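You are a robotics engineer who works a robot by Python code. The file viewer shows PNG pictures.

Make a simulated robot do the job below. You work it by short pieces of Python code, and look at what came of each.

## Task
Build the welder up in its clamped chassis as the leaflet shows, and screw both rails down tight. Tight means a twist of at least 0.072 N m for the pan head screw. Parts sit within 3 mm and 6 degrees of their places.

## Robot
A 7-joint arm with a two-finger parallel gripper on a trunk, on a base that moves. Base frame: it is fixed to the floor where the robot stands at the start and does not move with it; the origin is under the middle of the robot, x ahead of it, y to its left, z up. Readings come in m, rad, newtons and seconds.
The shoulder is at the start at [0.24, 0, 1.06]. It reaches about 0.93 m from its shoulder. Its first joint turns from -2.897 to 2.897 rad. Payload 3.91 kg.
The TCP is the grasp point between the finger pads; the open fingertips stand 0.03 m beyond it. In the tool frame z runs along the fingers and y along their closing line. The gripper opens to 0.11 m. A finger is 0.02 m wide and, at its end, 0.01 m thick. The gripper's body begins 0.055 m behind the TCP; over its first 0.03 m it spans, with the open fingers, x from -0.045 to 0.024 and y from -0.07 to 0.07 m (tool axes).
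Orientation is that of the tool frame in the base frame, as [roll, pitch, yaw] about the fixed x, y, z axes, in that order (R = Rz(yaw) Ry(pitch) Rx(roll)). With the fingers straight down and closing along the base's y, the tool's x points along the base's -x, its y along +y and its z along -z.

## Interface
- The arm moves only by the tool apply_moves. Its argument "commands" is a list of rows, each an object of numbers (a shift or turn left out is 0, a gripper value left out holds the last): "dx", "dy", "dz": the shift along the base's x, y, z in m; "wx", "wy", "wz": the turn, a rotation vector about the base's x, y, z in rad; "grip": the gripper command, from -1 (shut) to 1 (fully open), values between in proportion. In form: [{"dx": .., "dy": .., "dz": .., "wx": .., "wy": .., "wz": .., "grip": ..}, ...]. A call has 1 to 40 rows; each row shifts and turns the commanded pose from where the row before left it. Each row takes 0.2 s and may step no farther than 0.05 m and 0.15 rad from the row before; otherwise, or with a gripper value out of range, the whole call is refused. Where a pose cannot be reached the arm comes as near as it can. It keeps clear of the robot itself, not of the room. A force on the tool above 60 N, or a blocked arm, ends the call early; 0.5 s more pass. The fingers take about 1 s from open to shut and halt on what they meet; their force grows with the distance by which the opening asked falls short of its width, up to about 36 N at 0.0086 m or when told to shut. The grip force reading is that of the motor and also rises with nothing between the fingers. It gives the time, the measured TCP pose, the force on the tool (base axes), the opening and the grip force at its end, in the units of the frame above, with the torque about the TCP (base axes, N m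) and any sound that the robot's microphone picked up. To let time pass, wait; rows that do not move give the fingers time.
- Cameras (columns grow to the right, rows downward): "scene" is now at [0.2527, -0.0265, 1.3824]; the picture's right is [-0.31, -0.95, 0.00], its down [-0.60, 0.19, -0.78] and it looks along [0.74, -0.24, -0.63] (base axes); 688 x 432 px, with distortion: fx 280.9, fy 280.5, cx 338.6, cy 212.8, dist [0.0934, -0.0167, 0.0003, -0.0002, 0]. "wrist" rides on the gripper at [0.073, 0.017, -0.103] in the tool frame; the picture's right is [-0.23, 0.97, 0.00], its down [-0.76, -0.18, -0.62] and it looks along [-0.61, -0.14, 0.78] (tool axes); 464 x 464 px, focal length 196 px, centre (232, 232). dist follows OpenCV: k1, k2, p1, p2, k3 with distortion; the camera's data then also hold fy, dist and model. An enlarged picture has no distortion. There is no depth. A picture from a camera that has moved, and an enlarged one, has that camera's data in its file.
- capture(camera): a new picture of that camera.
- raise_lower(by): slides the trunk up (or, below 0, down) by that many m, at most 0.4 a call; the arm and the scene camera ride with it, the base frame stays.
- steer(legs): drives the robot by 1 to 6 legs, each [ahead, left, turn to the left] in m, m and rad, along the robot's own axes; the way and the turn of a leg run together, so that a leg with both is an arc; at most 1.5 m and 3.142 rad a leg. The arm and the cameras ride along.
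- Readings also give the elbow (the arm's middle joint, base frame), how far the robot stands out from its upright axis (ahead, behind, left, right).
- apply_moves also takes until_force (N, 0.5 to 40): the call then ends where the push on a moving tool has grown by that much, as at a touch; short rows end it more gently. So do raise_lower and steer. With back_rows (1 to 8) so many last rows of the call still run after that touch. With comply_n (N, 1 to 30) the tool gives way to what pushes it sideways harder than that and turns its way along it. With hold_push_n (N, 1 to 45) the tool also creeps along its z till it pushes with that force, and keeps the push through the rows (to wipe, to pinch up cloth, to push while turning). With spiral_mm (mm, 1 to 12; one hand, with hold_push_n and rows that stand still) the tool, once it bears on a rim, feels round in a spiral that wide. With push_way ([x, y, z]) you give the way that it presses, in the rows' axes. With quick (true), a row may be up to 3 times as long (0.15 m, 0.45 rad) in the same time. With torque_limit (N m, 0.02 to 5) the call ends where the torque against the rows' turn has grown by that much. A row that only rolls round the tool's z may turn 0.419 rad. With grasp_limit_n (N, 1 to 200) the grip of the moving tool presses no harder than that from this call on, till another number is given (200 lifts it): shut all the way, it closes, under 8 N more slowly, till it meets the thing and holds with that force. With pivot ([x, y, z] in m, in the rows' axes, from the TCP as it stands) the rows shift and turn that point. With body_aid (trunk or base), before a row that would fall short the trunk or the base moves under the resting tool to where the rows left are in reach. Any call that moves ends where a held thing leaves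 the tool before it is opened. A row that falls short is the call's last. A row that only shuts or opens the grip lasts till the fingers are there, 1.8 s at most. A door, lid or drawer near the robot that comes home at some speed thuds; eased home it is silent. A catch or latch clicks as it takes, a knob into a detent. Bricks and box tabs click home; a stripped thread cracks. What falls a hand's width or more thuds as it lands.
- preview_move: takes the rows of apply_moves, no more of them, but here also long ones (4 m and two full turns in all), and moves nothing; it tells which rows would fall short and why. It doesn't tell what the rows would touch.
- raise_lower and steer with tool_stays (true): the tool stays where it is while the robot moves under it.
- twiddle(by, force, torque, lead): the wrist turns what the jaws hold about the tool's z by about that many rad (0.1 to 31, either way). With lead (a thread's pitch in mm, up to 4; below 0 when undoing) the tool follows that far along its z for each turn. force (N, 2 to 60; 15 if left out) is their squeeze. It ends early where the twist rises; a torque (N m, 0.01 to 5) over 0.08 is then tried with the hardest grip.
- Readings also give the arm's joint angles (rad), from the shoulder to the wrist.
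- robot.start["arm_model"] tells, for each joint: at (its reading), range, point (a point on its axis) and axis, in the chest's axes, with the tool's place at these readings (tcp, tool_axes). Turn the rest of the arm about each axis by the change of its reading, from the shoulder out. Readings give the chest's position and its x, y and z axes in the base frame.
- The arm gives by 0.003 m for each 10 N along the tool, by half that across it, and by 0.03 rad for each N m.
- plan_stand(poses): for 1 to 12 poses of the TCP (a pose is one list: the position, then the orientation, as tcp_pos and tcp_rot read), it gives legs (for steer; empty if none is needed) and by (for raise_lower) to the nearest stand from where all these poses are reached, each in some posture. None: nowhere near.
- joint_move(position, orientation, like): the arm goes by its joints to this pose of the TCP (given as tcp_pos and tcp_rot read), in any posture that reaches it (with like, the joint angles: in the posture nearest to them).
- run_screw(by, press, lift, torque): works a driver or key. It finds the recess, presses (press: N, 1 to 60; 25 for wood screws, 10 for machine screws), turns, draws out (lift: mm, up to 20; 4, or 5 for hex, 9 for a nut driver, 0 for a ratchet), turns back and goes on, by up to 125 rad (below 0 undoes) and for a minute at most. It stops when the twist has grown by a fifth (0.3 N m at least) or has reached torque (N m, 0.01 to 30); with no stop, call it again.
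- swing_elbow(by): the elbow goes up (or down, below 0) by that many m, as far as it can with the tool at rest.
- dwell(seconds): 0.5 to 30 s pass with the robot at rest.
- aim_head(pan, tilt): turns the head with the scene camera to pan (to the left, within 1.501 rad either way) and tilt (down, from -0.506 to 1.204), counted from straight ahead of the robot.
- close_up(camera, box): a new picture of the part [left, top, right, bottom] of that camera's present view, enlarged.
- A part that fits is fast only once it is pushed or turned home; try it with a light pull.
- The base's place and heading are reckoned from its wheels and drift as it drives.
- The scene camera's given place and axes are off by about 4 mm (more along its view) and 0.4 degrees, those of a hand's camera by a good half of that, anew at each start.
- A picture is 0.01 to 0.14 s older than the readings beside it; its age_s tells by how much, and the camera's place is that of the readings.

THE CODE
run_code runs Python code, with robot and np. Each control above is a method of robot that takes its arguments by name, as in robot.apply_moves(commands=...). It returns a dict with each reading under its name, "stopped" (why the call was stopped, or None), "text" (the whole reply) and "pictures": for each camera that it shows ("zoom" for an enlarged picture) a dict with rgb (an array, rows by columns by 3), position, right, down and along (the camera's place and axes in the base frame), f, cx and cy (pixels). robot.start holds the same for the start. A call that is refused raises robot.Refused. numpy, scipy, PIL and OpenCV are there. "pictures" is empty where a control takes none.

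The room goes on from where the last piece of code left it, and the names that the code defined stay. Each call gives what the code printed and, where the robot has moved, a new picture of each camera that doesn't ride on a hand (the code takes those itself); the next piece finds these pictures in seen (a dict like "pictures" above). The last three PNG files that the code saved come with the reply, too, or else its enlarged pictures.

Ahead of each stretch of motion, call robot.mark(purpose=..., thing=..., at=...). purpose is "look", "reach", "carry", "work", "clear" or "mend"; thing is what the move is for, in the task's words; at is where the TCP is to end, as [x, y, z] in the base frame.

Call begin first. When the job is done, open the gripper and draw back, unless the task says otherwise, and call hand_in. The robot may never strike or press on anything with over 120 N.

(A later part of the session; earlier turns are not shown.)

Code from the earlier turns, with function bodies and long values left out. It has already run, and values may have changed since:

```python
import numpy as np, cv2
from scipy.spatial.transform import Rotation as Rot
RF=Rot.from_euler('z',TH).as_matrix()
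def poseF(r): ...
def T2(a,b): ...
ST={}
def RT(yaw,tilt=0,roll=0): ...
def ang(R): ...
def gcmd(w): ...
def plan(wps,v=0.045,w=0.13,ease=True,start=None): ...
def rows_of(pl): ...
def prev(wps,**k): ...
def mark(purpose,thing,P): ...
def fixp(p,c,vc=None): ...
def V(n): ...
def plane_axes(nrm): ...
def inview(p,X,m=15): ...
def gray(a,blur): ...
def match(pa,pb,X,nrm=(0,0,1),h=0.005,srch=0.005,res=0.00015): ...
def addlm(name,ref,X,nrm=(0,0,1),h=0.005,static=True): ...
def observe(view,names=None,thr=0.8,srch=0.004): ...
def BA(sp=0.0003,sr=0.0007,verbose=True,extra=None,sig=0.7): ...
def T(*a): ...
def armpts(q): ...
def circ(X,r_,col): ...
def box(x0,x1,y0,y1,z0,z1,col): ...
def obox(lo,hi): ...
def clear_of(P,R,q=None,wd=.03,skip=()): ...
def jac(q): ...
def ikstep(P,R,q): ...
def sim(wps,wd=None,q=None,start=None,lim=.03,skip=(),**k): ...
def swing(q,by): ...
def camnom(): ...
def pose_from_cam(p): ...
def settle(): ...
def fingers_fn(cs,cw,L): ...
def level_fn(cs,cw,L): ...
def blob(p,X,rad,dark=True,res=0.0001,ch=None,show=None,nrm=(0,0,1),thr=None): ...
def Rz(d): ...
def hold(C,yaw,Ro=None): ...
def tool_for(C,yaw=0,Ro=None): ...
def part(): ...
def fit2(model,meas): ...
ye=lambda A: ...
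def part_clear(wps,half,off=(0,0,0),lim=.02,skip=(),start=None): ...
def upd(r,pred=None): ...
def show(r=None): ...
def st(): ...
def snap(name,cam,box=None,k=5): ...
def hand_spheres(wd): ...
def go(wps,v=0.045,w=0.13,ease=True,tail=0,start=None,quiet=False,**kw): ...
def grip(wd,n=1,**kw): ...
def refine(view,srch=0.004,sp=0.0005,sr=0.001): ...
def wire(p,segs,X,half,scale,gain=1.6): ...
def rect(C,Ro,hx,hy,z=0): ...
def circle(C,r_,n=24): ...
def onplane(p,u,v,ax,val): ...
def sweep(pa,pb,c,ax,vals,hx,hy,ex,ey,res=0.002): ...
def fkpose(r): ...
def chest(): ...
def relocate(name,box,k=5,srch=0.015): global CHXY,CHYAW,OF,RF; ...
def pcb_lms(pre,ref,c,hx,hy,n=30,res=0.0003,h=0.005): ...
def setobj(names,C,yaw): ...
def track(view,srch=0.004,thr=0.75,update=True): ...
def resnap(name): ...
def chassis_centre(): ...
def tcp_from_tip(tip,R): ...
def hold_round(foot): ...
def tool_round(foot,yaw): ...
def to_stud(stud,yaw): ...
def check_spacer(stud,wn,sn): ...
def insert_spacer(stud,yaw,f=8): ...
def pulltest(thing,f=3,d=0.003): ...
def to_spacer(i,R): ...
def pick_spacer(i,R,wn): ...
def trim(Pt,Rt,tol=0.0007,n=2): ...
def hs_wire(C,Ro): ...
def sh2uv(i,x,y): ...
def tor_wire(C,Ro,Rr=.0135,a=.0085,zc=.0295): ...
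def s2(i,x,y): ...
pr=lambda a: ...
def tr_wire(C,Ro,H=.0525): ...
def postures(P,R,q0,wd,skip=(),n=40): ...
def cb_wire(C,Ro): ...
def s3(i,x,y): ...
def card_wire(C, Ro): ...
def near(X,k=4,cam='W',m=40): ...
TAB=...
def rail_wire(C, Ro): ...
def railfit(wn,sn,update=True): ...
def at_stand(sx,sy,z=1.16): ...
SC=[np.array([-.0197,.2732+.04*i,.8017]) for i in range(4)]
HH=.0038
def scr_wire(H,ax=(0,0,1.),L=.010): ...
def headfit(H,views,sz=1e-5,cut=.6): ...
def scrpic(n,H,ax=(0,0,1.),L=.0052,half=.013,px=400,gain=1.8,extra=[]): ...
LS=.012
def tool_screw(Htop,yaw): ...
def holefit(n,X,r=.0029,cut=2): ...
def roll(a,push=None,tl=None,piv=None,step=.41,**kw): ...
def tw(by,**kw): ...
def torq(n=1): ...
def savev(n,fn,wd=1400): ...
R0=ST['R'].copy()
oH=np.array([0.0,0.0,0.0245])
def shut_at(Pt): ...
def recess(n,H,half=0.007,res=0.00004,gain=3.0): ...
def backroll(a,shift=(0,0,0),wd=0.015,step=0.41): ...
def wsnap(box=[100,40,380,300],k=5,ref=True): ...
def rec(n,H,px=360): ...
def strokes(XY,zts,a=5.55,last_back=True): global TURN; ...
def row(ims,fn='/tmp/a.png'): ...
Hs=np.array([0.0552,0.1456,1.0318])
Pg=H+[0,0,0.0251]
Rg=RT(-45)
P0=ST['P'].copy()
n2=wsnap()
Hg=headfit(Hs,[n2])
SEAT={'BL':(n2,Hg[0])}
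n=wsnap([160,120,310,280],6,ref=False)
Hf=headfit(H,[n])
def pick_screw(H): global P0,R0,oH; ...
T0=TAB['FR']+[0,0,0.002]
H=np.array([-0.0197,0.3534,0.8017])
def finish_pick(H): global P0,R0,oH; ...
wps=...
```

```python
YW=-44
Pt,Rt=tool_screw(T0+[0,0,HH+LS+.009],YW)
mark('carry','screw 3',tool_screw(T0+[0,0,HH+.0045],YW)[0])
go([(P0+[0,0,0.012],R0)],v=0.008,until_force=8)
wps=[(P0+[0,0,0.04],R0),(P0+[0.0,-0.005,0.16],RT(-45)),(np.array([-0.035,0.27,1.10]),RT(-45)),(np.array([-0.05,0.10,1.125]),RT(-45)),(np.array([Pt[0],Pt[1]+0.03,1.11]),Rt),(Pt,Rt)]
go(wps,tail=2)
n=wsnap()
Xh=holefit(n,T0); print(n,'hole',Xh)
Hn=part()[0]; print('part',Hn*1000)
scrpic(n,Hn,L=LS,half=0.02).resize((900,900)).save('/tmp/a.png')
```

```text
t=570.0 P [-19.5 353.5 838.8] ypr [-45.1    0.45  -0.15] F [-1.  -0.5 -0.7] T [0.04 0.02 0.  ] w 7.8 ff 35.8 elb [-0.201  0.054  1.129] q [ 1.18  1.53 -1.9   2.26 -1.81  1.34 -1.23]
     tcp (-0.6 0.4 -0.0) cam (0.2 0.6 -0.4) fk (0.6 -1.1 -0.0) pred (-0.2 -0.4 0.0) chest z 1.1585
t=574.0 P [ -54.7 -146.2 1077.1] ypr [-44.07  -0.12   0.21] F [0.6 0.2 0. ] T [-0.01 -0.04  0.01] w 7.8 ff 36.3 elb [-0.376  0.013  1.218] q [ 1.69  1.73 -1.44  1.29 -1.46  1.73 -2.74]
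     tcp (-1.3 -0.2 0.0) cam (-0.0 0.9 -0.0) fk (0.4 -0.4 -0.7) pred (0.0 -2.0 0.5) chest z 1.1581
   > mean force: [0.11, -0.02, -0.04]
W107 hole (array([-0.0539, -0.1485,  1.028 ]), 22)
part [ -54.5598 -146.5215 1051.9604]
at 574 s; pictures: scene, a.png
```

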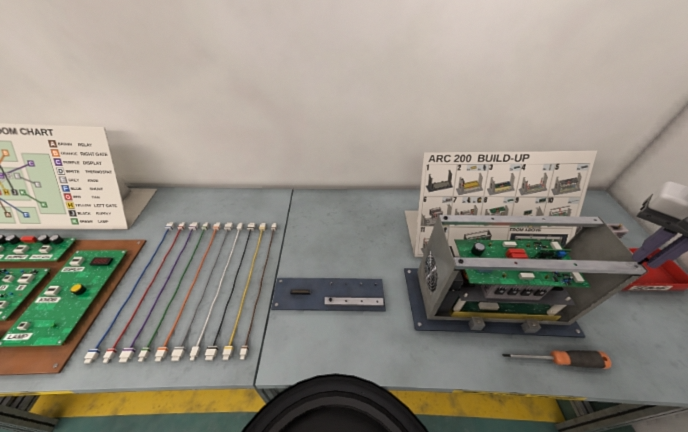

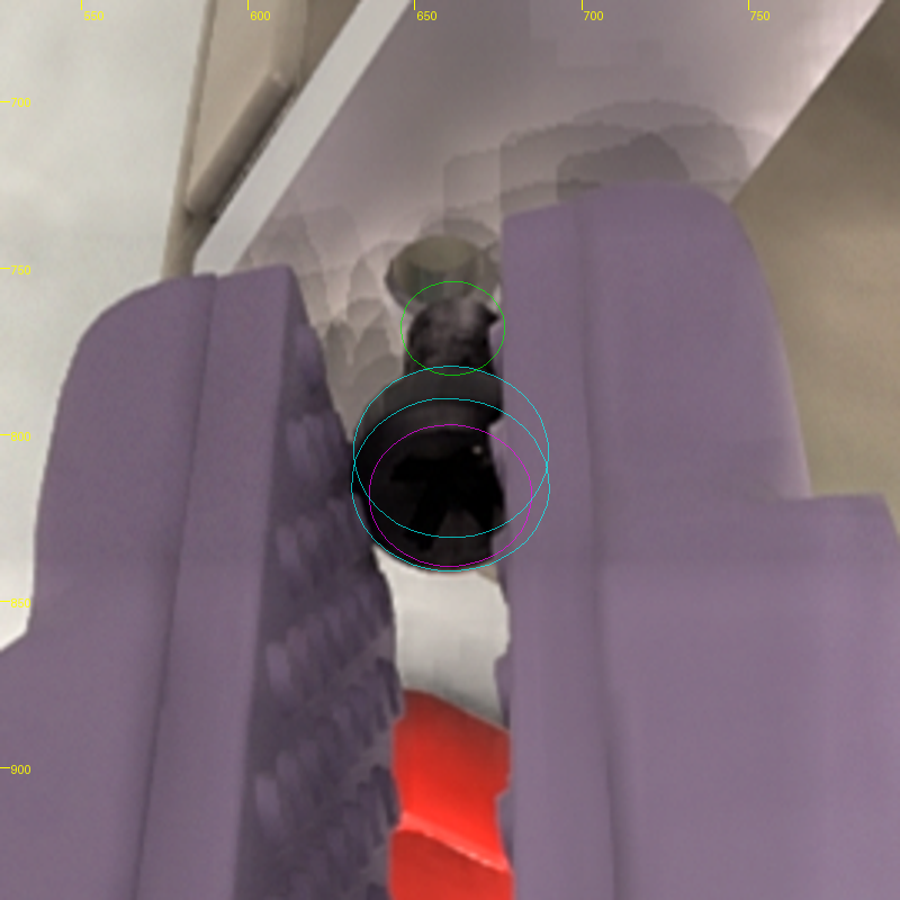

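```python
T0=np.array([-0.0542,-0.1485,1.028])
Pt,Rt=tool_screw(T0+[0,0,HH+LS+.002],YW)
go([(Pt,Rt)],v=0.004,tail=2)
n=wsnap()
Xh=holefit(n,T0); print(n,'hole',Xh)
Hn=part()[0]; print('part',Hn*1000)
scrpic(n,Hn,L=LS,half=0.014).resize((900,900)).save('/tmp/a.png')
```

```text
t=575.3 P [ -54.9 -148.3 1070.7] ypr [-43.62  -0.43  -0.18] F [0.6 1.  0.8] T [ 0.   -0.01 -0.03] w 7.8 ff 36.1 elb [-0.375  0.008  1.212] q [ 1.69  1.72 -1.45  1.29 -1.46  1.72 -2.75]
     tcp (-0.4 -0.8 0.3) cam (1.1 0.7 -1.0) fk (-0.2 -0.6 -0.3) pred (0.4 0.1 -0.1) chest z 1.1581
   > mean force: [-0.12, 0.01, -0.22]
W108 hole (array([-0.055 , -0.1479,  1.028 ]), 25)
part [ -54.3763 -148.6214 1046.0954]
at 575 s; pictures: scene, a.png
```

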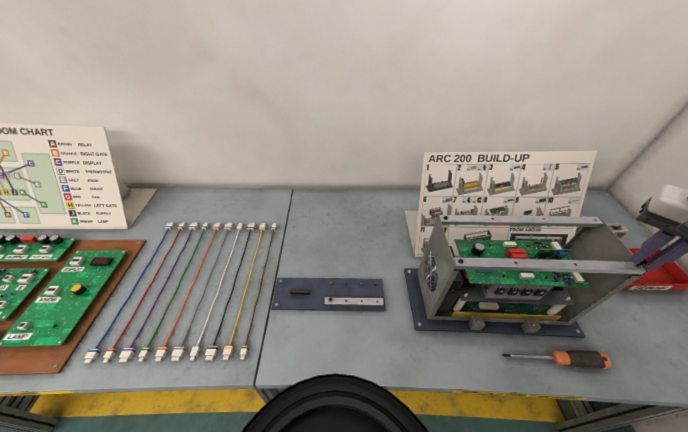

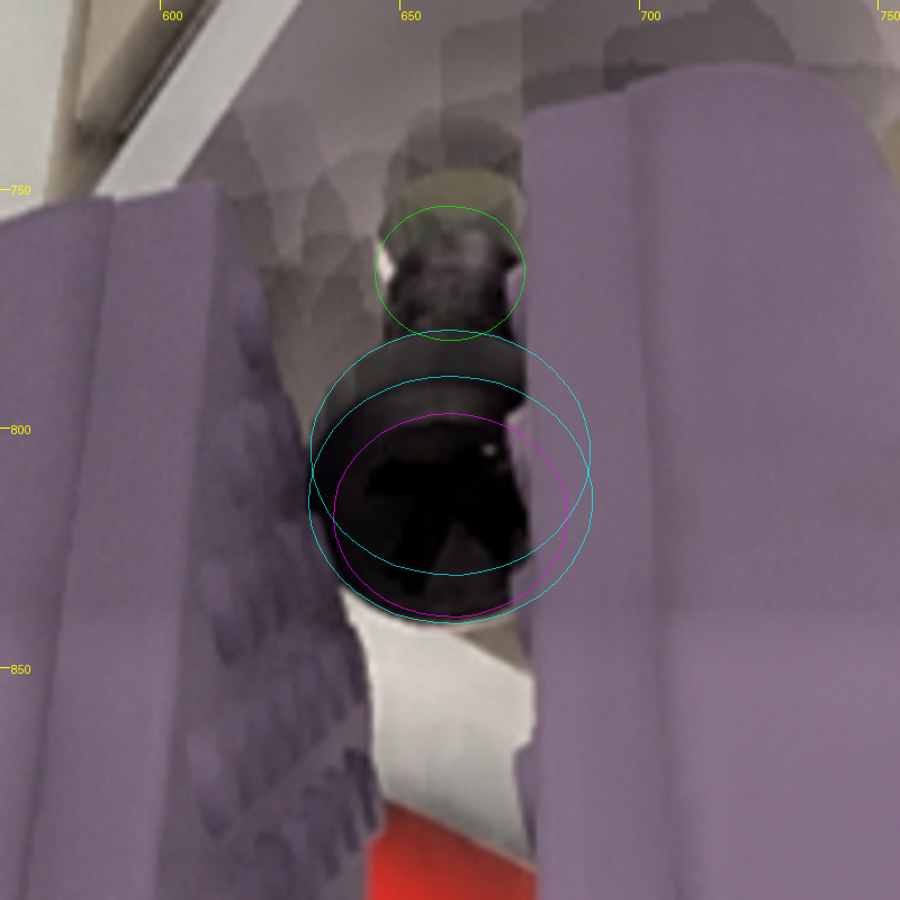

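```python
T0=np.array([-0.0543,-0.1485,1.028])
Pt,Rt=tool_screw(T0+[0,0,HH+.0035],YW)
r=go([(Pt,Rt)],v=0.0018,until_force=3.5)
ST['cmd']=None
n=wsnap()
Hn=part()[0]; print('head',Hn*1000, oH)
scrpic(n,Hn,L=0.004,half=0.016).resize((900,900)).save('/tmp/a.png')
```

```text
t=577.4 P [ -55.2 -148.7 1061.2] ypr [-43.76   0.03  -0.34] F [0.8 4.3 0. ] T [0.06 0.02 0.  ] w 7.8 ff 35.9 elb [-0.374  0.013  1.209] q [ 1.69  1.7  -1.46  1.29 -1.47  1.71 -2.75]
     tcp (-0.4 0.0 0.0) cam (0.0 -0.1 -0.5) fk (1.5 0.3 -0.2) pred - chest z 1.1581
   > stopped in row 8: the force on the tool changed by as much as was asked; the commanded pose now lies on the row's line, as far along as the tool got
head [ -54.7718 -148.5958 1036.0016] [-0.0005  0.      0.0248]
at 577 s; pictures: scene, a.png
```

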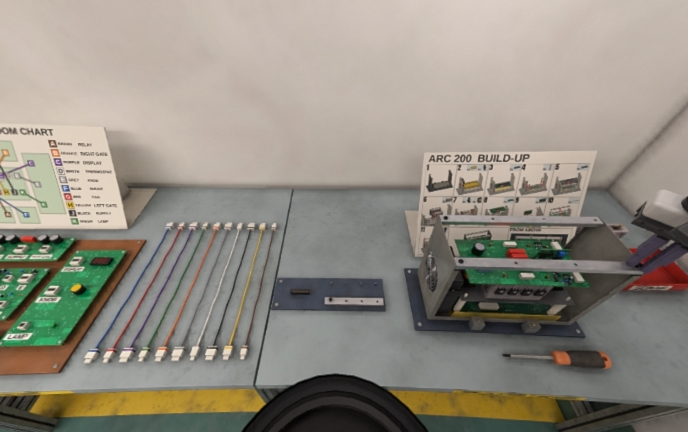

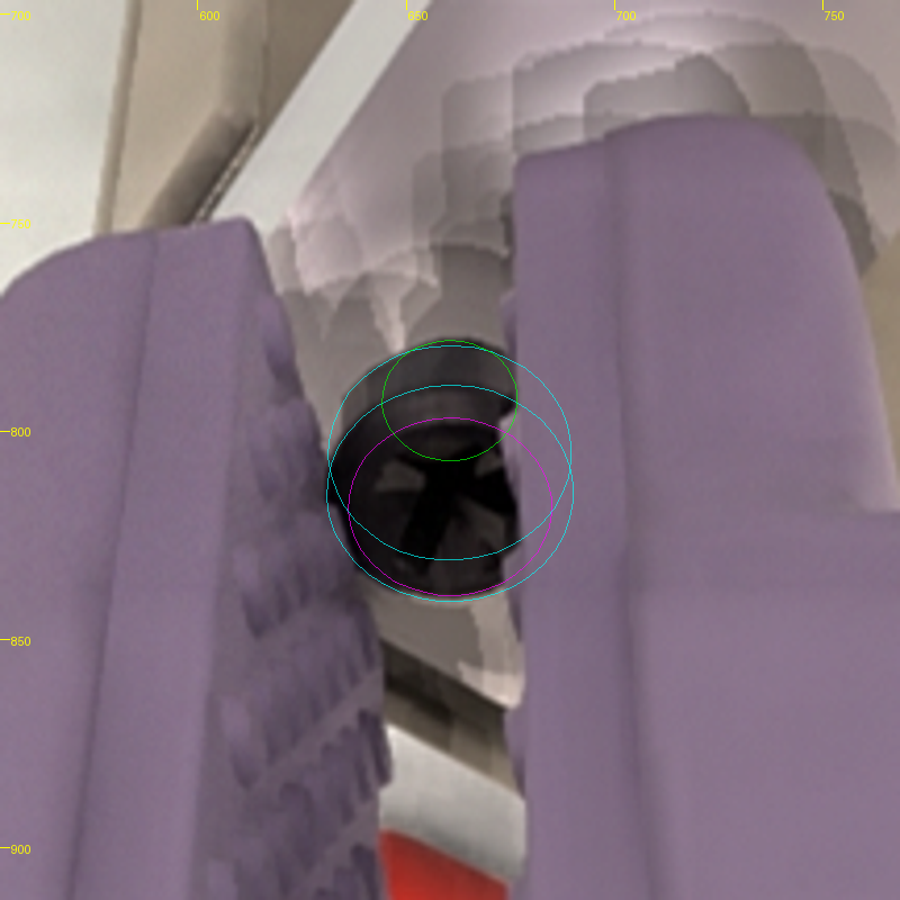

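```python
def roll2(a,shift=(0,0,0),piv=None,step=0.41,**kw):
    n=int(np.ceil(abs(a)/step))
    ax=Rot.from_euler('xyz',ST['r']['tcp_rot']).as_matrix()[:,2]
    w_=ax*a/n; d=RF@np.array(shift,float)
    rows=[dict(wx=float(w_[0]),wy=float(w_[1]),wz=float(w_[2])) for i in range(n)]
    if np.linalg.norm(d)>0: rows=[dict(dx=float(d[0]),dy=float(d[1]),dz=float(d[2]))]+rows
    if piv is not None: kw['pivot']=[float(x) for x in RF@np.array(piv)]
    r=robot.apply_moves(commands=rows,**kw); upd(r); ST['cmd']=None; show(r); return r
pv=ST['R']@np.array([-0.0003,0,0]); pv[2]=0
mark('work','screw 3',ST['P']-[0,0,0.001])
z0=ST['P'][2]
r=roll2(5.5,shift=(0.0001,0.0005,0),piv=pv,hold_push_n=3,torque_limit=.15)
n=wsnap()
Hn=part()[0]; print('head',Hn*1000,'sank',(z0-ST['P'][2])*1000)
scrpic(n,Hn,L=0.004,half=0.016).resize((900,900)).save('/tmp/a.png')
```

```text
t=581.2 P [ -54.3 -148.3 1059.5] ypr [ 0.8  -0.2  -0.12] F [-0.2  3.5  2. ] T [-0.02 -0.02  0.01] w 7.8 ff 36.3 elb [-0.369  0.027  1.281] q [ 1.68  1.93 -1.76  1.29 -1.17  1.49  2.7 ]
     tcp (0.9 0.4 -0.7) cam (0.0 0.0 0.2) fk (-0.5 -1.0 -0.3) pred - chest z 1.1581
head [ -54.3489 -148.3616 1034.8685] sank 1.1345493774670423
at 581 s; pictures: scene, a.png
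```

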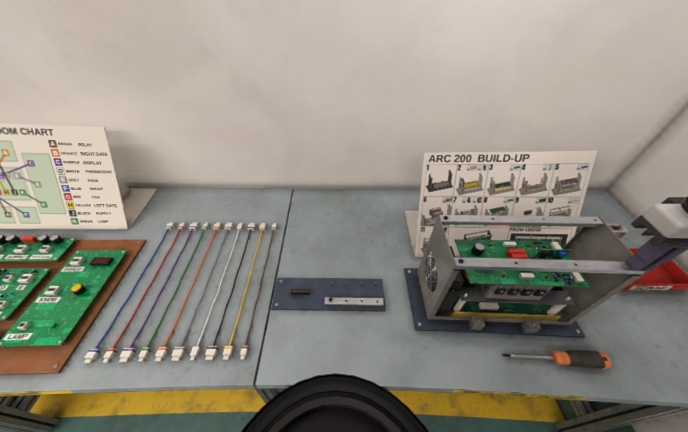

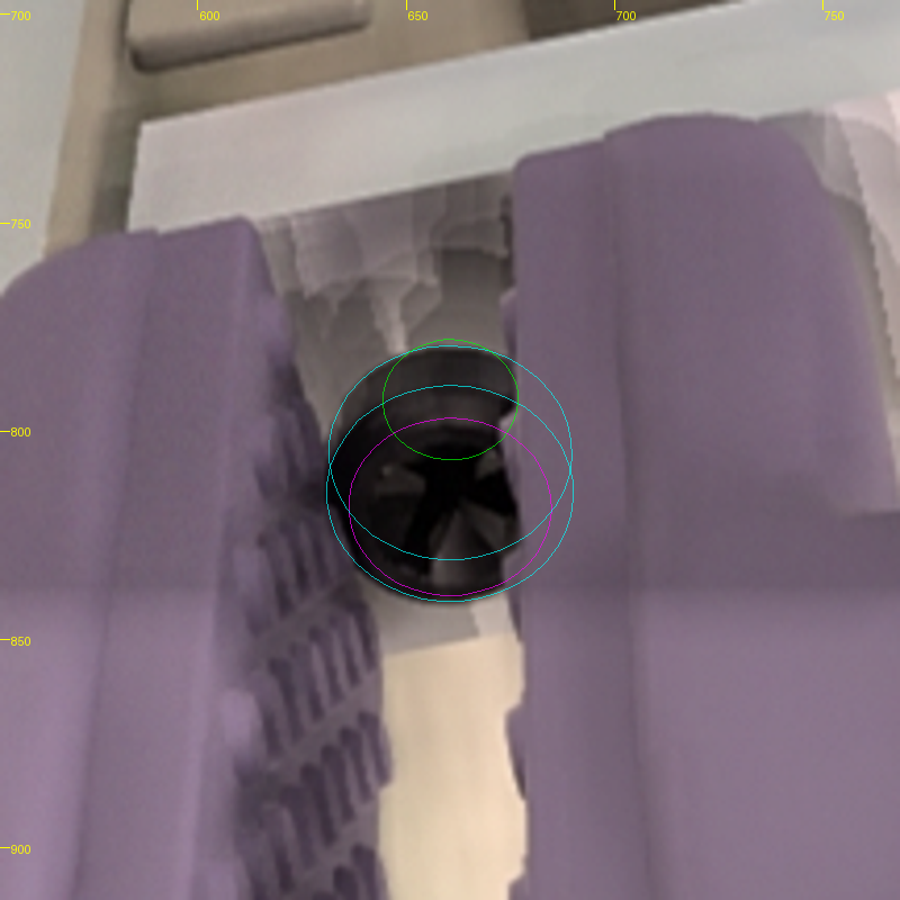

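```python
TURN=5.5
mark('work','screw 3',np.array([-0.0544,-0.1485,1.060]))
backroll(5.5,shift=(0,0.0004,0.0019))
n=wsnap(); Hg=headfit(np.array([-0.0544,-0.1485,1.0355]),[n]); print(Hg[0]*1000,ST['P']*1000)
i0=rec(n,Hg[0])
ims=strokes((-0.0544,-0.1484),[1.0609,1.0605]) if np.linalg.norm(Hg[0][:2]-[-0.0544,-0.1485])<0.001 else []
row([i0]+ims)
```

```text
t=585.3 P [ -54.4 -148.3 1058.7] ypr [-43.98   0.31  -0.13] F [1.  0.3 0. ] T [ 0.02  0.02 -0.01] w 14.5 ff 0.0 elb [-0.373  0.014  1.213] q [ 1.69  1.71 -1.47  1.29 -1.46  1.71 -2.74]
     tcp (0.7 0.3 0.0) cam (0.0 -0.7 -0.0) fk (0.0 -0.5 0.8) pred - chest z 1.1581
[ -54.0806 -148.1292 1035.4999] [ -54.5955 -148.9386 1059.2802]
t=586.2 P [ -55.  -148.2 1061.4] ypr [-43.98   0.36  -0.18] F [0.7 3.6 0.2] T [ 0.03 -0.    0.  ] w 7.8 ff 36.0 elb [-0.375  0.014  1.213] q [ 1.69  1.72 -1.47  1.29 -1.45  1.71 -2.74]
     tcp (-0.6 1.1 0.2) cam (1.0 -0.5 0.0) fk (0.1 -0.5 -0.1) pred - chest z 1.1581
t=589.5 P [ -54.9 -147.8 1061.1] ypr [-2.18 -0.09 -0.03] F [-2.5 -1.4 -0.1] T [0.01 0.02 0.  ] w 7.8 ff 35.6 elb [-0.366  0.03   1.282] q [ 1.68  1.93 -1.77  1.3  -1.17  1.49  2.76]
     tcp (0.0 0.0 0.2) cam (0.8 0.4 -0.6) fk (-0.4 -1.3 0.1) pred - chest z 1.1607
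t=593.5 P [ -53.8 -148.4 1061.2] ypr [-43.88  -0.26  -0.49] F [ 0.5 -0.3  0.5] T [ 0.05 -0.03 -0.02] w 14.9 ff 0.0 elb [-0.376  0.013  1.213] q [ 1.7   1.71 -1.47  1.3  -1.46  1.7  -2.74]
     tcp (-0.8 -0.8 0.0) cam (0.3 0.0 -1.8) fk (-0.1 -0.7 0.4) pred - chest z 1.1607
W112 TURN 11.05 head [ -54.1728 -148.472  1034.893 ] tool [ -54.4233 -149.1751 1061.0116]
t=594.1 P [ -54.2 -148.4 1059.8] ypr [-43.94   0.06   0.01] F [-0.8 -1.5  0.8] T [-0.03  0.    0.01] w 8.1 ff 36.0 elb [-0.375  0.013  1.213] q [ 1.69  1.71 -1.48  1.3  -1.46  1.7  -2.74]
     tcp (-0.8 -1.4 0.0) cam (0.1 0.0 -0.3) fk (-0.1 -0.3 0.6) pred - chest z 1.1607
t=597.4 P [ -54.5 -148.3 1060. ] ypr [-2.35 -0.14  0.2 ] F [-0.1 -3.1  0.8] T [-0.13  0.    0.  ] w 7.9 ff 36.3 elb [-0.372  0.03   1.28 ] q [ 1.68  1.93 -1.77  1.3  -1.17  1.49  2.76]
     tcp (0.0 1.5 -0.5) cam (-0.2 0.0 0.4) fk (0.7 -0.7 0.4) pred - chest z 1.1589
t=601.3 P [ -53.5 -147.8 1062.3] ypr [-44.05   0.17  -0.13] F [ 0.6 -0.5 -0.3] T [ 0.01 -0.01 -0.01] w 14.9 ff 0.0 elb [-0.373  0.011  1.213] q [ 1.69  1.72 -1.47  1.29 -1.46  1.71 -2.74]
     tcp (-0.4 -0.1 0.0) cam (1.0 0.0 -1.0) fk (0.2 -0.5 0.6) pred - chest z 1.1589
W113 TURN 16.6 head [ -54.6238 -148.2312 1034.1863] tool [ -53.4993 -148.052  1062.1231]
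at 601 s; pictures: scene, a.png
```

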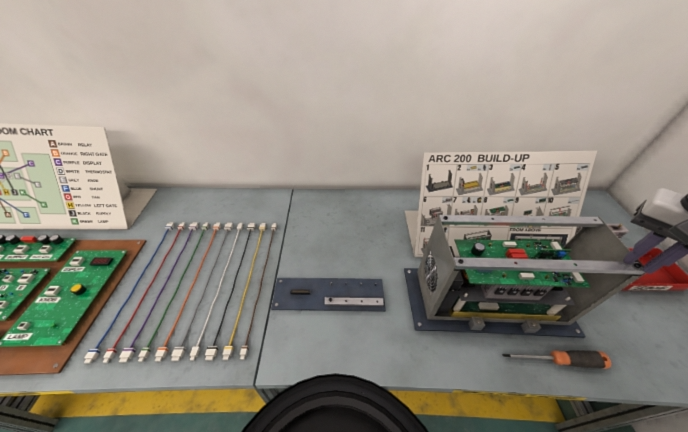

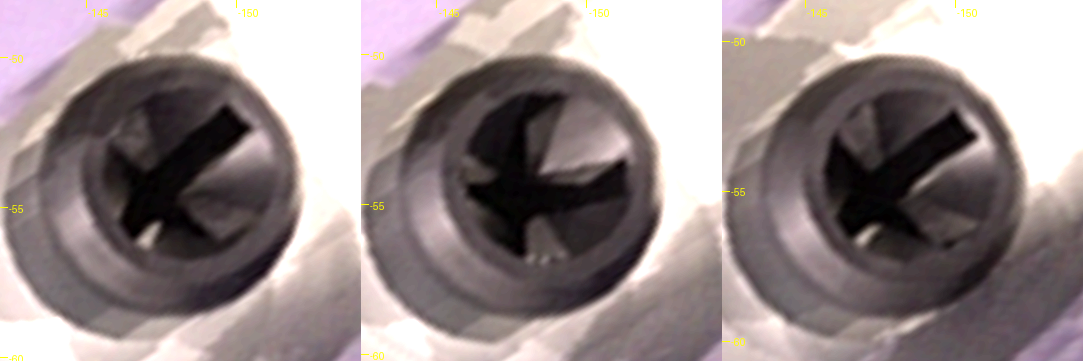

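```python
ims2=strokes((-0.0544,-0.1484),[1.0605,1.0601])
row(ims[-1:]+ims2)
```

```text
t=602.3 P [ -55.1 -147.9 1061. ] ypr [-44.05  -0.14   0.34] F [-1.1 -0.2  0. ] T [ 0.03 -0.    0.03] w 7.7 ff 35.6 elb [-0.377  0.011  1.215] q [ 1.69  1.72 -1.47  1.3  -1.46  1.7  -2.74]
     tcp (0.0 -0.0 0.0) cam (-0.3 0.6 -0.2) fk (0.6 -0.6 0.6) pred - chest z 1.1589
t=605.7 P [ -54.9 -148.7 1060.2] ypr [-2.35  0.09  0.38] F [ 1.4 -3.8 -0.2] T [-0.03 -0.02 -0.02] w 7.4 ff 35.6 elb [-0.372  0.028  1.28 ] q [ 1.69  1.92 -1.75  1.31 -1.19  1.5   2.77]
     tcp (0.3 0.2 0.1) cam (0.0 -0.1 -0.0) fk (-0.2 -0.6 0.5) pred - chest z 1.1615
t=609.5 P [ -55.6 -148.8 1059.6] ypr [-43.93  -0.47   0.07] F [-1.1  0.1  0.2] T [-0.03 -0.02  0.03] w 14.3 ff 0.1 elb [-0.379  0.012  1.214] q [ 1.7   1.71 -1.47  1.3  -1.46  1.7  -2.74]
     tcp (0.0 0.0 0.0) cam (-0.3 -0.7 0.4) fk (0.7 -0.3 0.3) pred - chest z 1.1581
W114 TURN 22.150000000000002 head [ -54.8315 -148.1166 1033.4797] tool [ -55.4421 -148.8111 1059.7595]
t=610.4 P [ -54.  -149.3 1059.8] ypr [-44.08   0.3    0.13] F [-0.7 -1.6 -0.7] T [-0.05  0.   -0.02] w 7.5 ff 36.4 elb [-0.375  0.013  1.215] q [ 1.69  1.71 -1.47  1.29 -1.46  1.71 -2.74]
     tcp (-0.6 -0.6 -0.2) cam (0.5 0.0 0.2) fk (0.4 0.6 0.4) pred - chest z 1.1581
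t=613.6 P [ -54.2 -148.1 1059.2] ypr [-2.17  0.08 -0.02] F [-0.6 -2.6 -0.4] T [-0.06 -0.05  0.03] w 7.2 ff 36.1 elb [-0.368  0.027  1.277] q [ 1.68  1.93 -1.76  1.3  -1.17  1.49  2.76]
     tcp (-1.0 0.0 0.0) cam (0.2 0.6 0.7) fk (0.4 -0.7 -0.6) pred - chest z 1.1581
t=617.7 P [ -54.6 -147.  1060. ] ypr [-43.85   0.14  -0.1 ] F [-0.6 -0.6 -0.6] T [-0.02 -0.01 -0.02] w 15.2 ff 0.1 elb [-0.373  0.01   1.216] q [ 1.69  1.71 -1.47  1.3  -1.46  1.7  -2.74]
     tcp (0.0 0.7 -0.5) cam (-0.3 -1.3 1.0) fk (0.9 -0.3 0.0) pred - chest z 1.1582
W115 TURN 27.700000000000003 head [ -54.4476 -148.4243 1032.7731] tool [ -54.3508 -147.1017 1060.1459]
at 618 s; pictures: scene, a.png
```

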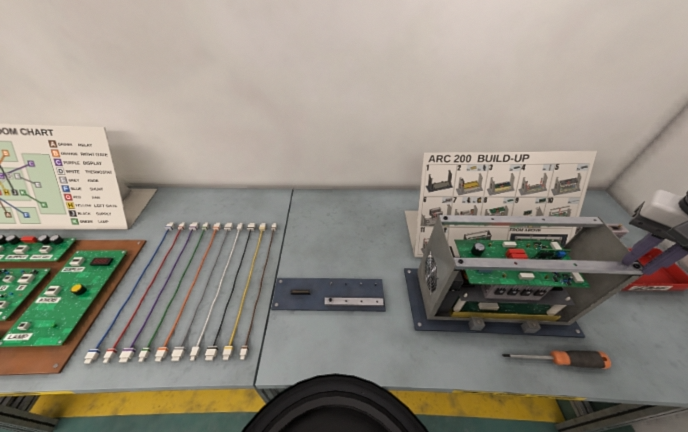

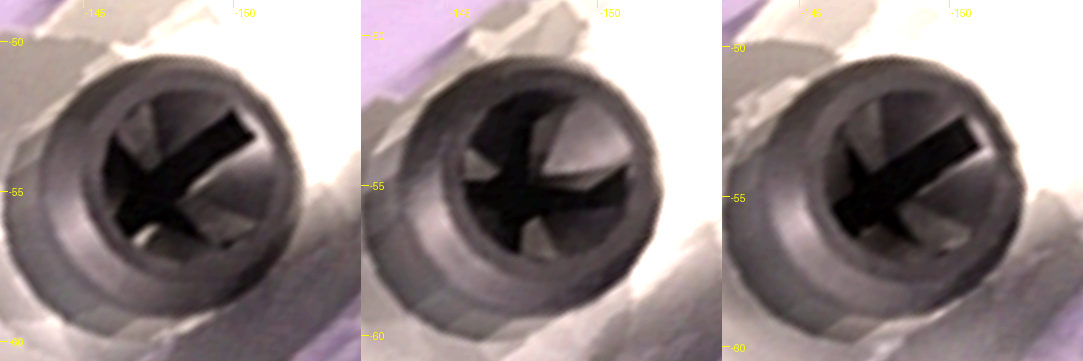

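```python
shut_at([-0.0544,-0.1484,1.0599])
n0=wsnap()
r=roll(5.55,tl=.10)
n1=wsnap()
Hs=np.array([-0.0544,-0.1484,1.0322])
row([scrpic(n,Hs,L=0.0,half=0.008,px=300,gain=3) for n in (n0,n1)])
```

```text
t=618.6 P [ -55.1 -148.  1060.4] ypr [-44.1    0.09   0.03] F [-0.7 -1.4 -0.5] T [-0.06  0.05  0.01] w 7.4 ff 35.7 elb [-0.376  0.015  1.21 ] q [ 1.69  1.71 -1.47  1.3  -1.46  1.7  -2.74]
     tcp (0.6 0.1 0.0) cam (-0.3 0.0 1.5) fk (0.6 -0.4 -1.0) pred - chest z 1.1582
t=622.1 P [ -55.3 -149.  1060.3] ypr [43.2   0.09 -0.1 ] F [-0.5 -1.5  0.3] T [ 0.01  0.06 -0.07] w 7.4 ff 35.5 elb [-0.375  0.024  1.26 ] q [ 1.69  1.88 -1.69  1.29 -1.25  1.55  1.98]
     tcp (0.4 -0.4 -0.2) cam (-0.2 0.0 0.3) fk (0.6 -0.3 -0.4) pred - chest z 1.1574
   > stopped in row 14: the torque grew by the amount asked; the commanded pose is now the measured one
at 622 s; pictures: scene, a.png
```

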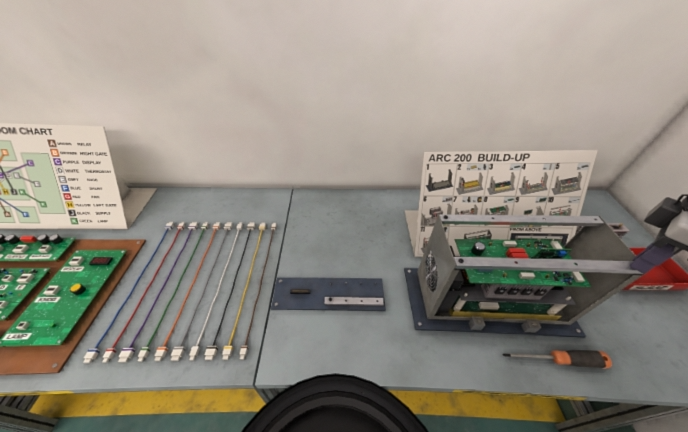

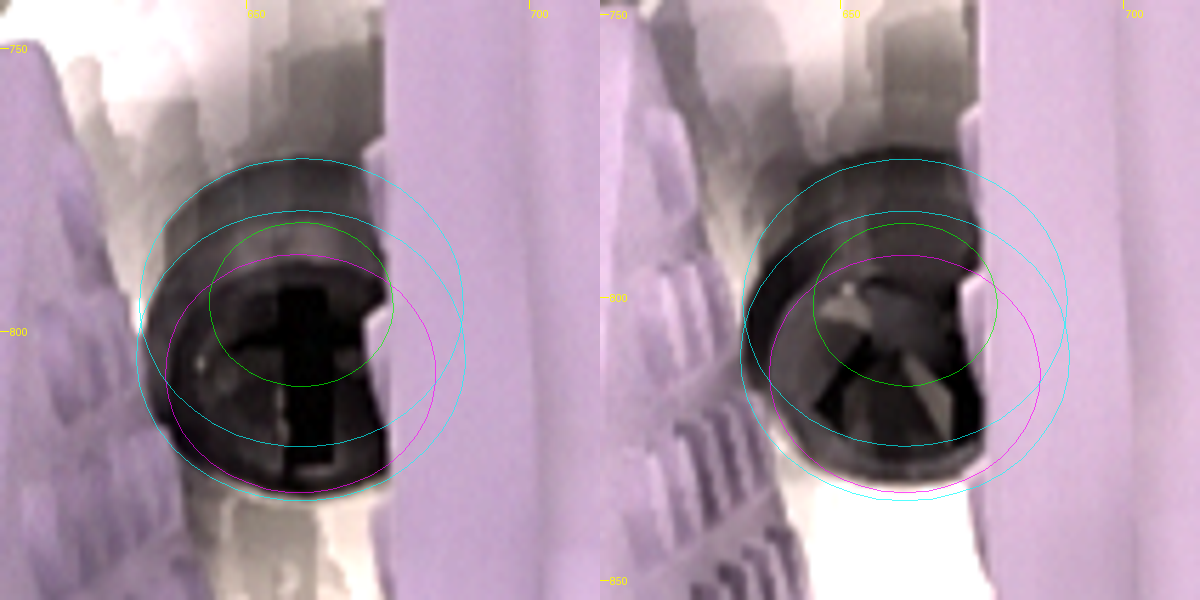

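```python
H=SC[3]+[0,0.0003,0]; Pg=H+[0,0,0.0251]; Rg=RT(-160)
P0=ST['P'].copy()
wps=[(P0+[0,0,0.025],RT(43),0.02),(np.array([-0.05,-0.08,1.115]),RT(65),0.02),(np.array([-0.045,0.12,1.12]),RT(110),0.02),(np.array([-0.035,0.29,1.09]),RT(150),0.02),(np.array([-0.022,0.38,1.0]),RT(180),0.02),(np.array([H[0],H[1],0.90]),Rg,0.02),(Pg+[0,0,0.018],Rg,0.02)]
sim(wps,wd=0.02); prev(wps)
```

```text
sim: ikerr 0.0000 q [ 1.04  1.63 -1.93  2.27 -1.76  1.26  0.92] elb [-0.155  0.079  1.165] | finger-wallR 1@0%, finger-railF 2@0%, finger-tabFR 4@0%, finger-flFR 19@0%, finger-bar 22@100%
25 rows: every row is in reach
at 622 s; pictures: scene
```

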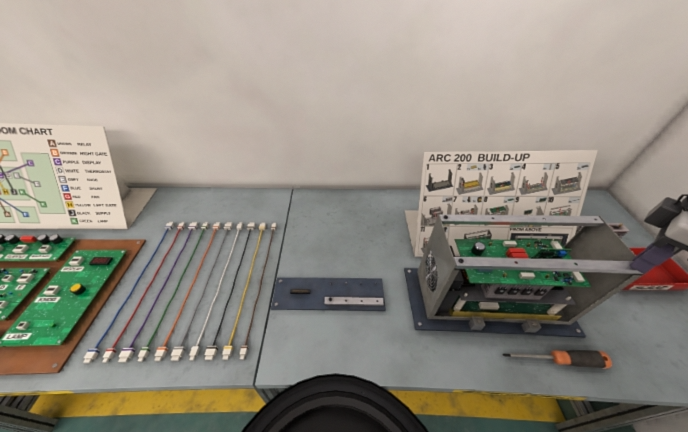

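```python
mark('clear','screw 3',P0+[0,0,0.025])
grip(0.016); ST['cmd']=None
n2=wsnap(); Hg=headfit(np.array([-0.0544,-0.1484,1.0318]),[n2]); print(Hg); SEAT['FR']=(n2,Hg[0])
mark('reach','screw 4',Pg)
go(wps,tail=2)
n=wsnap([160,120,310,280],6,ref=False)
Hf=headfit(H,[n]); print(Hf)
row([rec(n2,Hg[0],500),scrpic(n,Hf[0],px=250)])
```

```text
t=622.9 P [ -55.1 -149.1 1060.1] ypr [43.56  0.06 -0.01] F [-0.6 -0.1  0.3] T [-0.01 -0.04 -0.02] w 16.6 ff 0.1 elb [-0.375  0.024  1.26 ] q [ 1.69  1.88 -1.68  1.29 -1.25  1.55  1.98]
     tcp (0.4 -0.2 0.1) cam (-0.1 1.5 -0.1) fk (0.7 -0.3 0.4) pred (-0.2 -0.1 -0.3) chest z 1.1573
   > mean force: [0.06, -0.31, -0.37]
(array([-0.0545, -0.1485,  1.0318]), np.float64(0.023834537573049056), 25)
t=628.4 P [-19.6 393.6 844.8] ypr [-160.15   -0.25   -0.04] F [-0.2  0.4  0.2] T [-0.02 -0.02 -0.01] w 20.5 ff 0.0 elb [-0.161  0.077  1.147] q [ 1.05  1.58 -1.9   2.26 -1.78  1.32  0.9 ]
     tcp (0.1 0.9 -0.1) cam (-1.2 0.1 -0.6) fk (0.9 -0.8 1.3) pred (-0.1 -0.1 0.1) chest z 1.1590
   > mean force: [0.23, 0.49, -0.44]
(array([-0.0201,  0.3937,  0.8017]), np.float64(0.018796202967885527), 25)
at 628 s; pictures: scene, a.png
```

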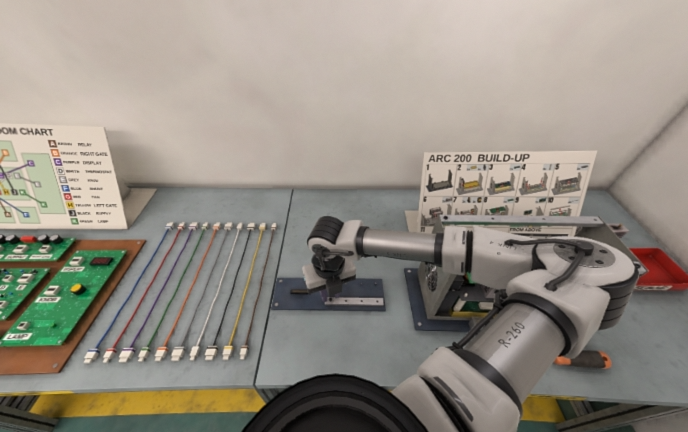

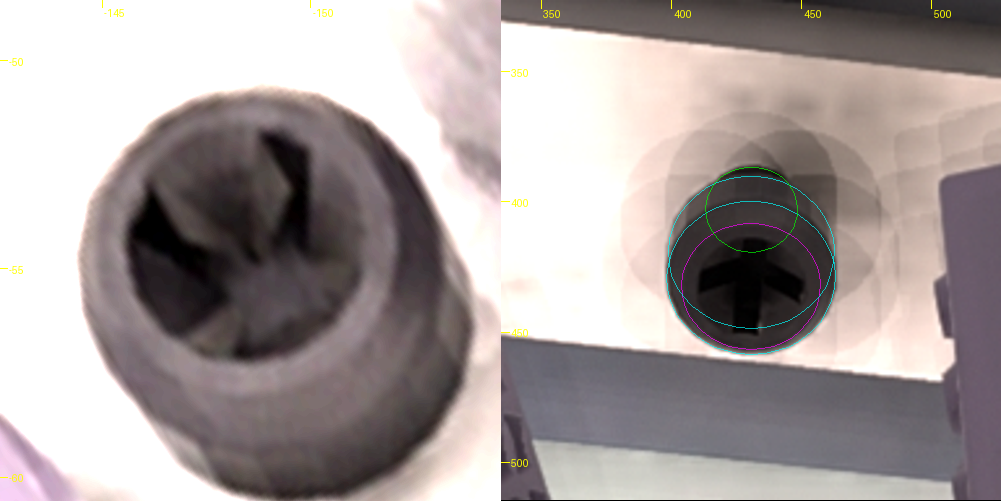

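```python
H=Hf[0].copy(); P0=None
row(pick_screw(H))
if P0 is not None:
    T0=TAB['BR']+[0,0,0.002]
    for YW in [-40,-30]:
        Pt,Rt=tool_screw(T0+[0,0,HH+LS+.009],YW)
        wps=[(P0+[0,0,0.04],R0),(P0+[0.005,-0.01,0.16],RT(-145)),(np.array([0.0,0.29,1.10]),RT(-120)),(np.array([0.035,0.10,1.125]),RT(-85)),(np.array([Pt[0],Pt[1]+0.03,1.11]),Rt),(Pt,Rt)]
        sim(wps,wd=0.008)
```

```text
t=629.9 P [-20.  393.1 826.4] ypr [-160.1     0.29   -0.24] F [-0.7 -0.   0.1] T [-0.    0.01  0.  ] w 16.5 ff 0.0 elb [-0.159  0.074  1.135] q [ 1.05  1.55 -1.95  2.25 -1.83  1.3   0.91]
     tcp (0.1 -0.7 -1.1) cam (-0.1 0.2 -0.4) fk (0.9 -0.7 1.0) pred (-0.1 0.6 0.4) chest z 1.1590
   > mean force: [0.09, 0.23, -0.14]
(array([-0.0201,  0.3937,  0.8017]), np.float64(0.07608444007094133), 24) in tool [-0.05   -0.706  24.7472]
t=630.7 P [-19.9 393.1 826.4] ypr [-160.1     0.3    -0.24] F [0.2 0.5 0.3] T [0.03 0.02 0.  ] w 7.8 ff 35.6 elb [-0.159  0.074  1.135] q [ 1.05  1.55 -1.95  2.25 -1.83  1.3   0.91]
     tcp (0.0 -0.6 -0.9) cam (-0.2 0.3 -0.1) fk (0.8 -0.6 1.1) pred (-0.0 0.0 0.1) chest z 1.1590
   > mean force: [-0.06, 0.05, 0.31]
sim: ikerr 0.0000 q [ 1.33  1.68 -1.36  0.87 -1.62  1.8  -2.88] elb [-0.248  0.032  1.204] | finger-bar 4@0%, finger-bench 16@0%, finger-wallR 18@100%, finger-railB 19@100%, finger-tabBR 22@100%
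sim: ikerr 0.0726 q [ 1.41  1.65 -1.35  1.   -1.61  1.8  -2.94] elb [-0.277  0.022  1.195] | finger-bar 4@0%, finger-bench 16@0%, finger-wallR 18@100%, finger-railB 19@100%, finger-tabBR 22@100%
at 631 s; pictures: scene, a.png
```

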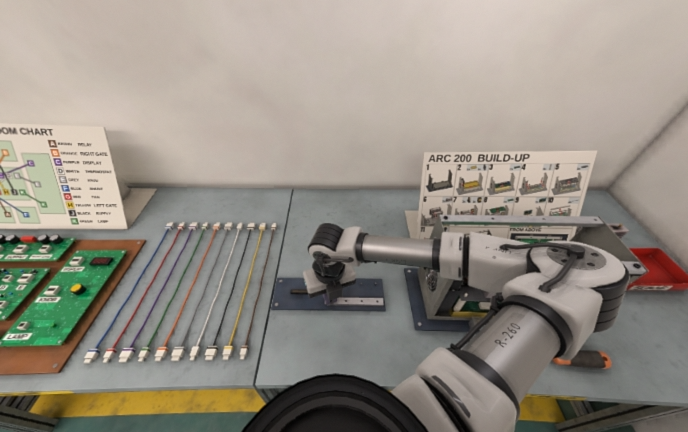

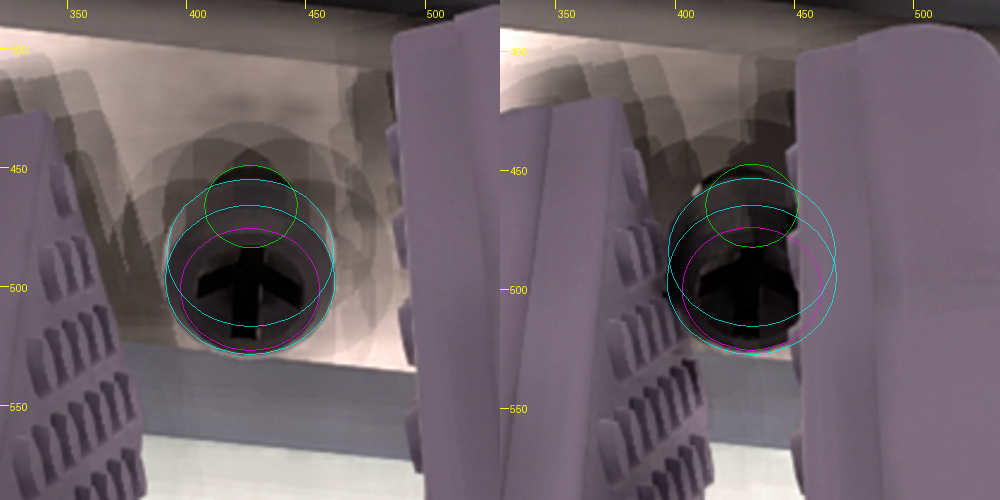

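```python
YW=-49
Pt,Rt=tool_screw(T0+[0,0,HH+LS+.009],YW)
mark('carry','screw 4',tool_screw(T0+[0,0,HH+.0045],YW)[0])
go([(P0+[0,0,0.012],R0)],v=0.008,until_force=8)
wps=[(P0+[0,0,0.04],R0),(P0+[0.005,-0.01,0.16],RT(-145)),(np.array([0.0,0.29,1.10]),RT(-120)),(np.array([0.035,0.10,1.125]),RT(-88)),(np.array([Pt[0],Pt[1]+0.03,1.11]),Rt),(Pt,Rt)]
go(wps,tail=2)
n=wsnap()
Xh=holefit(n,T0); print(n,'hole',Xh)
Hn=part()[0]; print('part',Hn*1000)
scrpic(n,Hn,L=LS,half=0.02).resize((900,900)).save('/tmp/a.png')
```

```text
t=631.9 P [-19.5 393.4 838.4] ypr [-160.07    0.31   -0.24] F [-0.   1.5 -0.2] T [ 0.04 -0.01  0.01] w 7.8 ff 35.7 elb [-0.157  0.075  1.145] q [ 1.05  1.57 -1.92  2.26 -1.81  1.31  0.91]
     tcp (0.0 0.2 -0.1) cam (-0.0 -0.2 0.0) fk (1.3 -0.1 1.4) pred (-0.4 -0.3 -0.0) chest z 1.1590
t=636.3 P [  56.2 -148.8 1077.6] ypr [-48.99   0.06   0.42] F [-0.2  0.2 -0.9] T [-0.02 -0.01  0.03] w 7.8 ff 36.5 elb [-0.249  0.034  1.22 ] q [ 1.33  1.74 -1.49  0.86 -1.5   1.74 -2.73]
     tcp (1.0 -0.9 0.9) cam (0.2 0.2 -0.6) fk (0.8 -0.6 1.2) pred (-0.7 0.3 -0.1) chest z 1.1566
   > mean force: [-0.24, -0.26, -0.07]
W122 hole (array([ 0.0555, -0.148 ,  1.028 ]), 31)
part [  56.2629 -149.3387 1053.1272]
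at 636 s; pictures: scene, a.png
```

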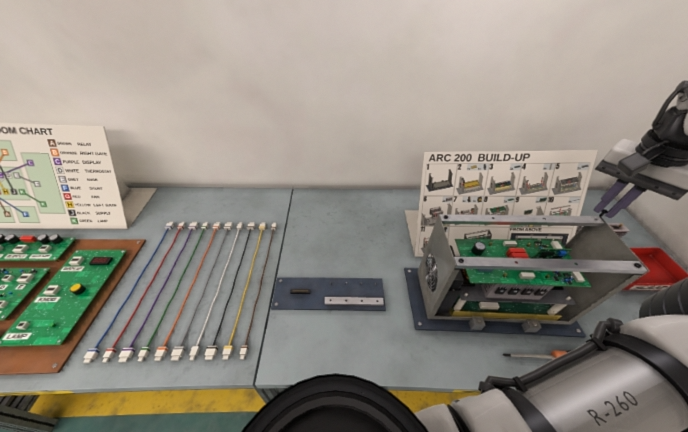

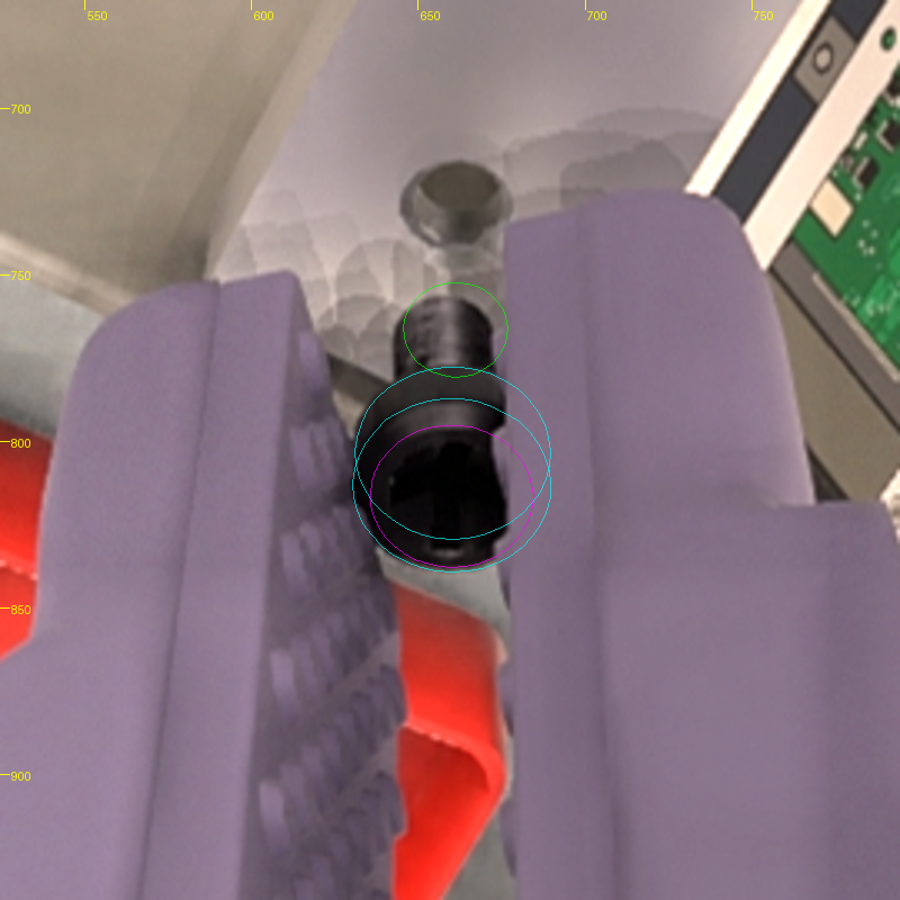

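```python
T0=np.array([0.0559,-0.1480,1.028])
Pt,Rt=tool_screw(T0+[0,0,HH+LS+.002],YW)
go([(Pt,Rt)],v=0.004,tail=2)
n=wsnap()
Hn=part()[0]; print('part',Hn*1000)
ex=[np.array([[0.05555+0.0029*np.cos(t),-0.14825+0.0029*np.sin(t),1.028] for t in np.linspace(0,2*np.pi,40)])]
im=scrpic(n,Hn,L=LS,half=0.014,px=450)
im.resize((900,900)).save('/tmp/a.png')
print(holefit(n,np.array([0.05555,-0.14825,1.028])))
```

```text
t=637.5 P [  54.8 -147.  1069.4] ypr [-49.05  -0.33  -0.01] F [ 0.1 -0.3 -0.1] T [ 0.03 -0.    0.03] w 7.8 ff 35.7 elb [-0.254  0.032  1.215] q [ 1.35  1.72 -1.48  0.9  -1.5   1.73 -2.71]
     tcp (-0.1 0.7 -1.2) cam (0.1 -0.4 0.5) fk (0.6 -0.1 0.6) pred (1.1 -1.0 1.1) chest z 1.1566
   > mean force: [0.24, -0.37, 0.05]
part [  54.8441 -147.0784 1044.9519]
(array([ 0.0553, -0.148 ,  1.028 ]), 20)
at 638 s; pictures: scene, a.png
```

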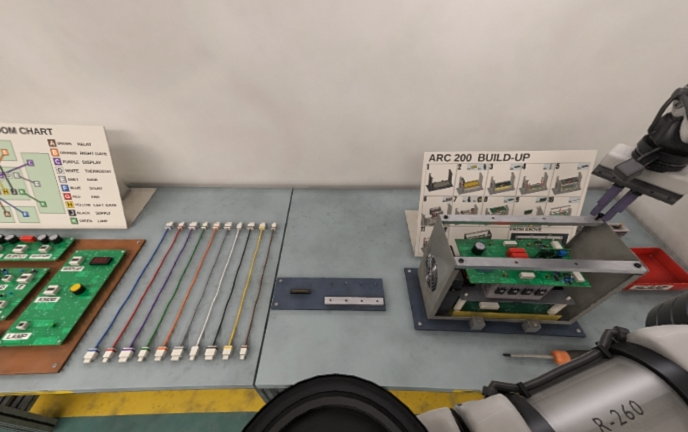

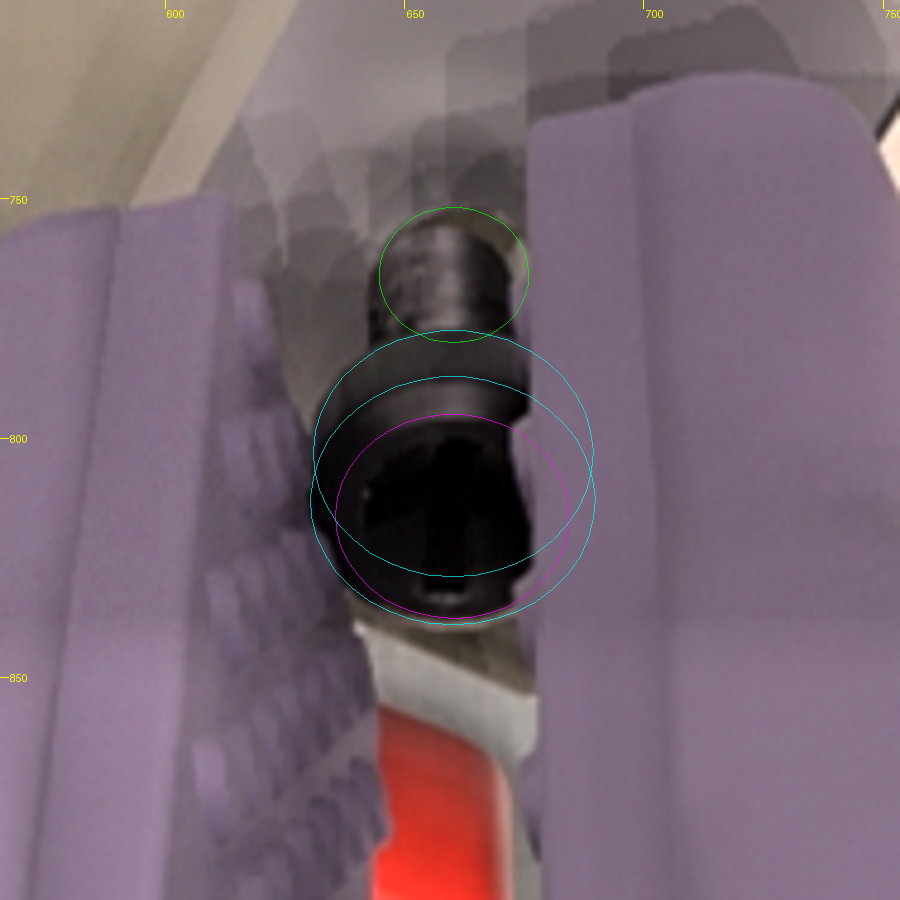

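```python
Pt,Rt=tool_screw(T0+[-0.0001,0.0001,HH+LS+.001],YW)
go([(Pt,Rt)],v=0.003,tail=2)
n=wsnap()
Hn=part()[0]; print('part',Hn*1000)
im=scrpic(n,Hn,L=LS,half=0.014,px=450)
im.resize((900,900)).save('/tmp/a.png')
```

```text
t=638.5 P [  55.6 -147.6 1070.3] ypr [-49.01   0.1   -0.06] F [ 0.1 -0.7 -0.3] T [ 0.   -0.01 -0.01] w 7.8 ff 35.9 elb [-0.25   0.034  1.214] q [ 1.34  1.73 -1.49  0.88 -1.5   1.74 -2.72]
     tcp (0.6 0.4 0.7) cam (-0.2 -0.4 1.0) fk (0.7 -0.0 0.3) pred (0.2 -0.3 -0.8) chest z 1.1567
   > mean force: [0.1, -0.17, -0.28]
part [  55.6685 -147.4399 1045.1035]
at 638 s; pictures: scene, a.png
```

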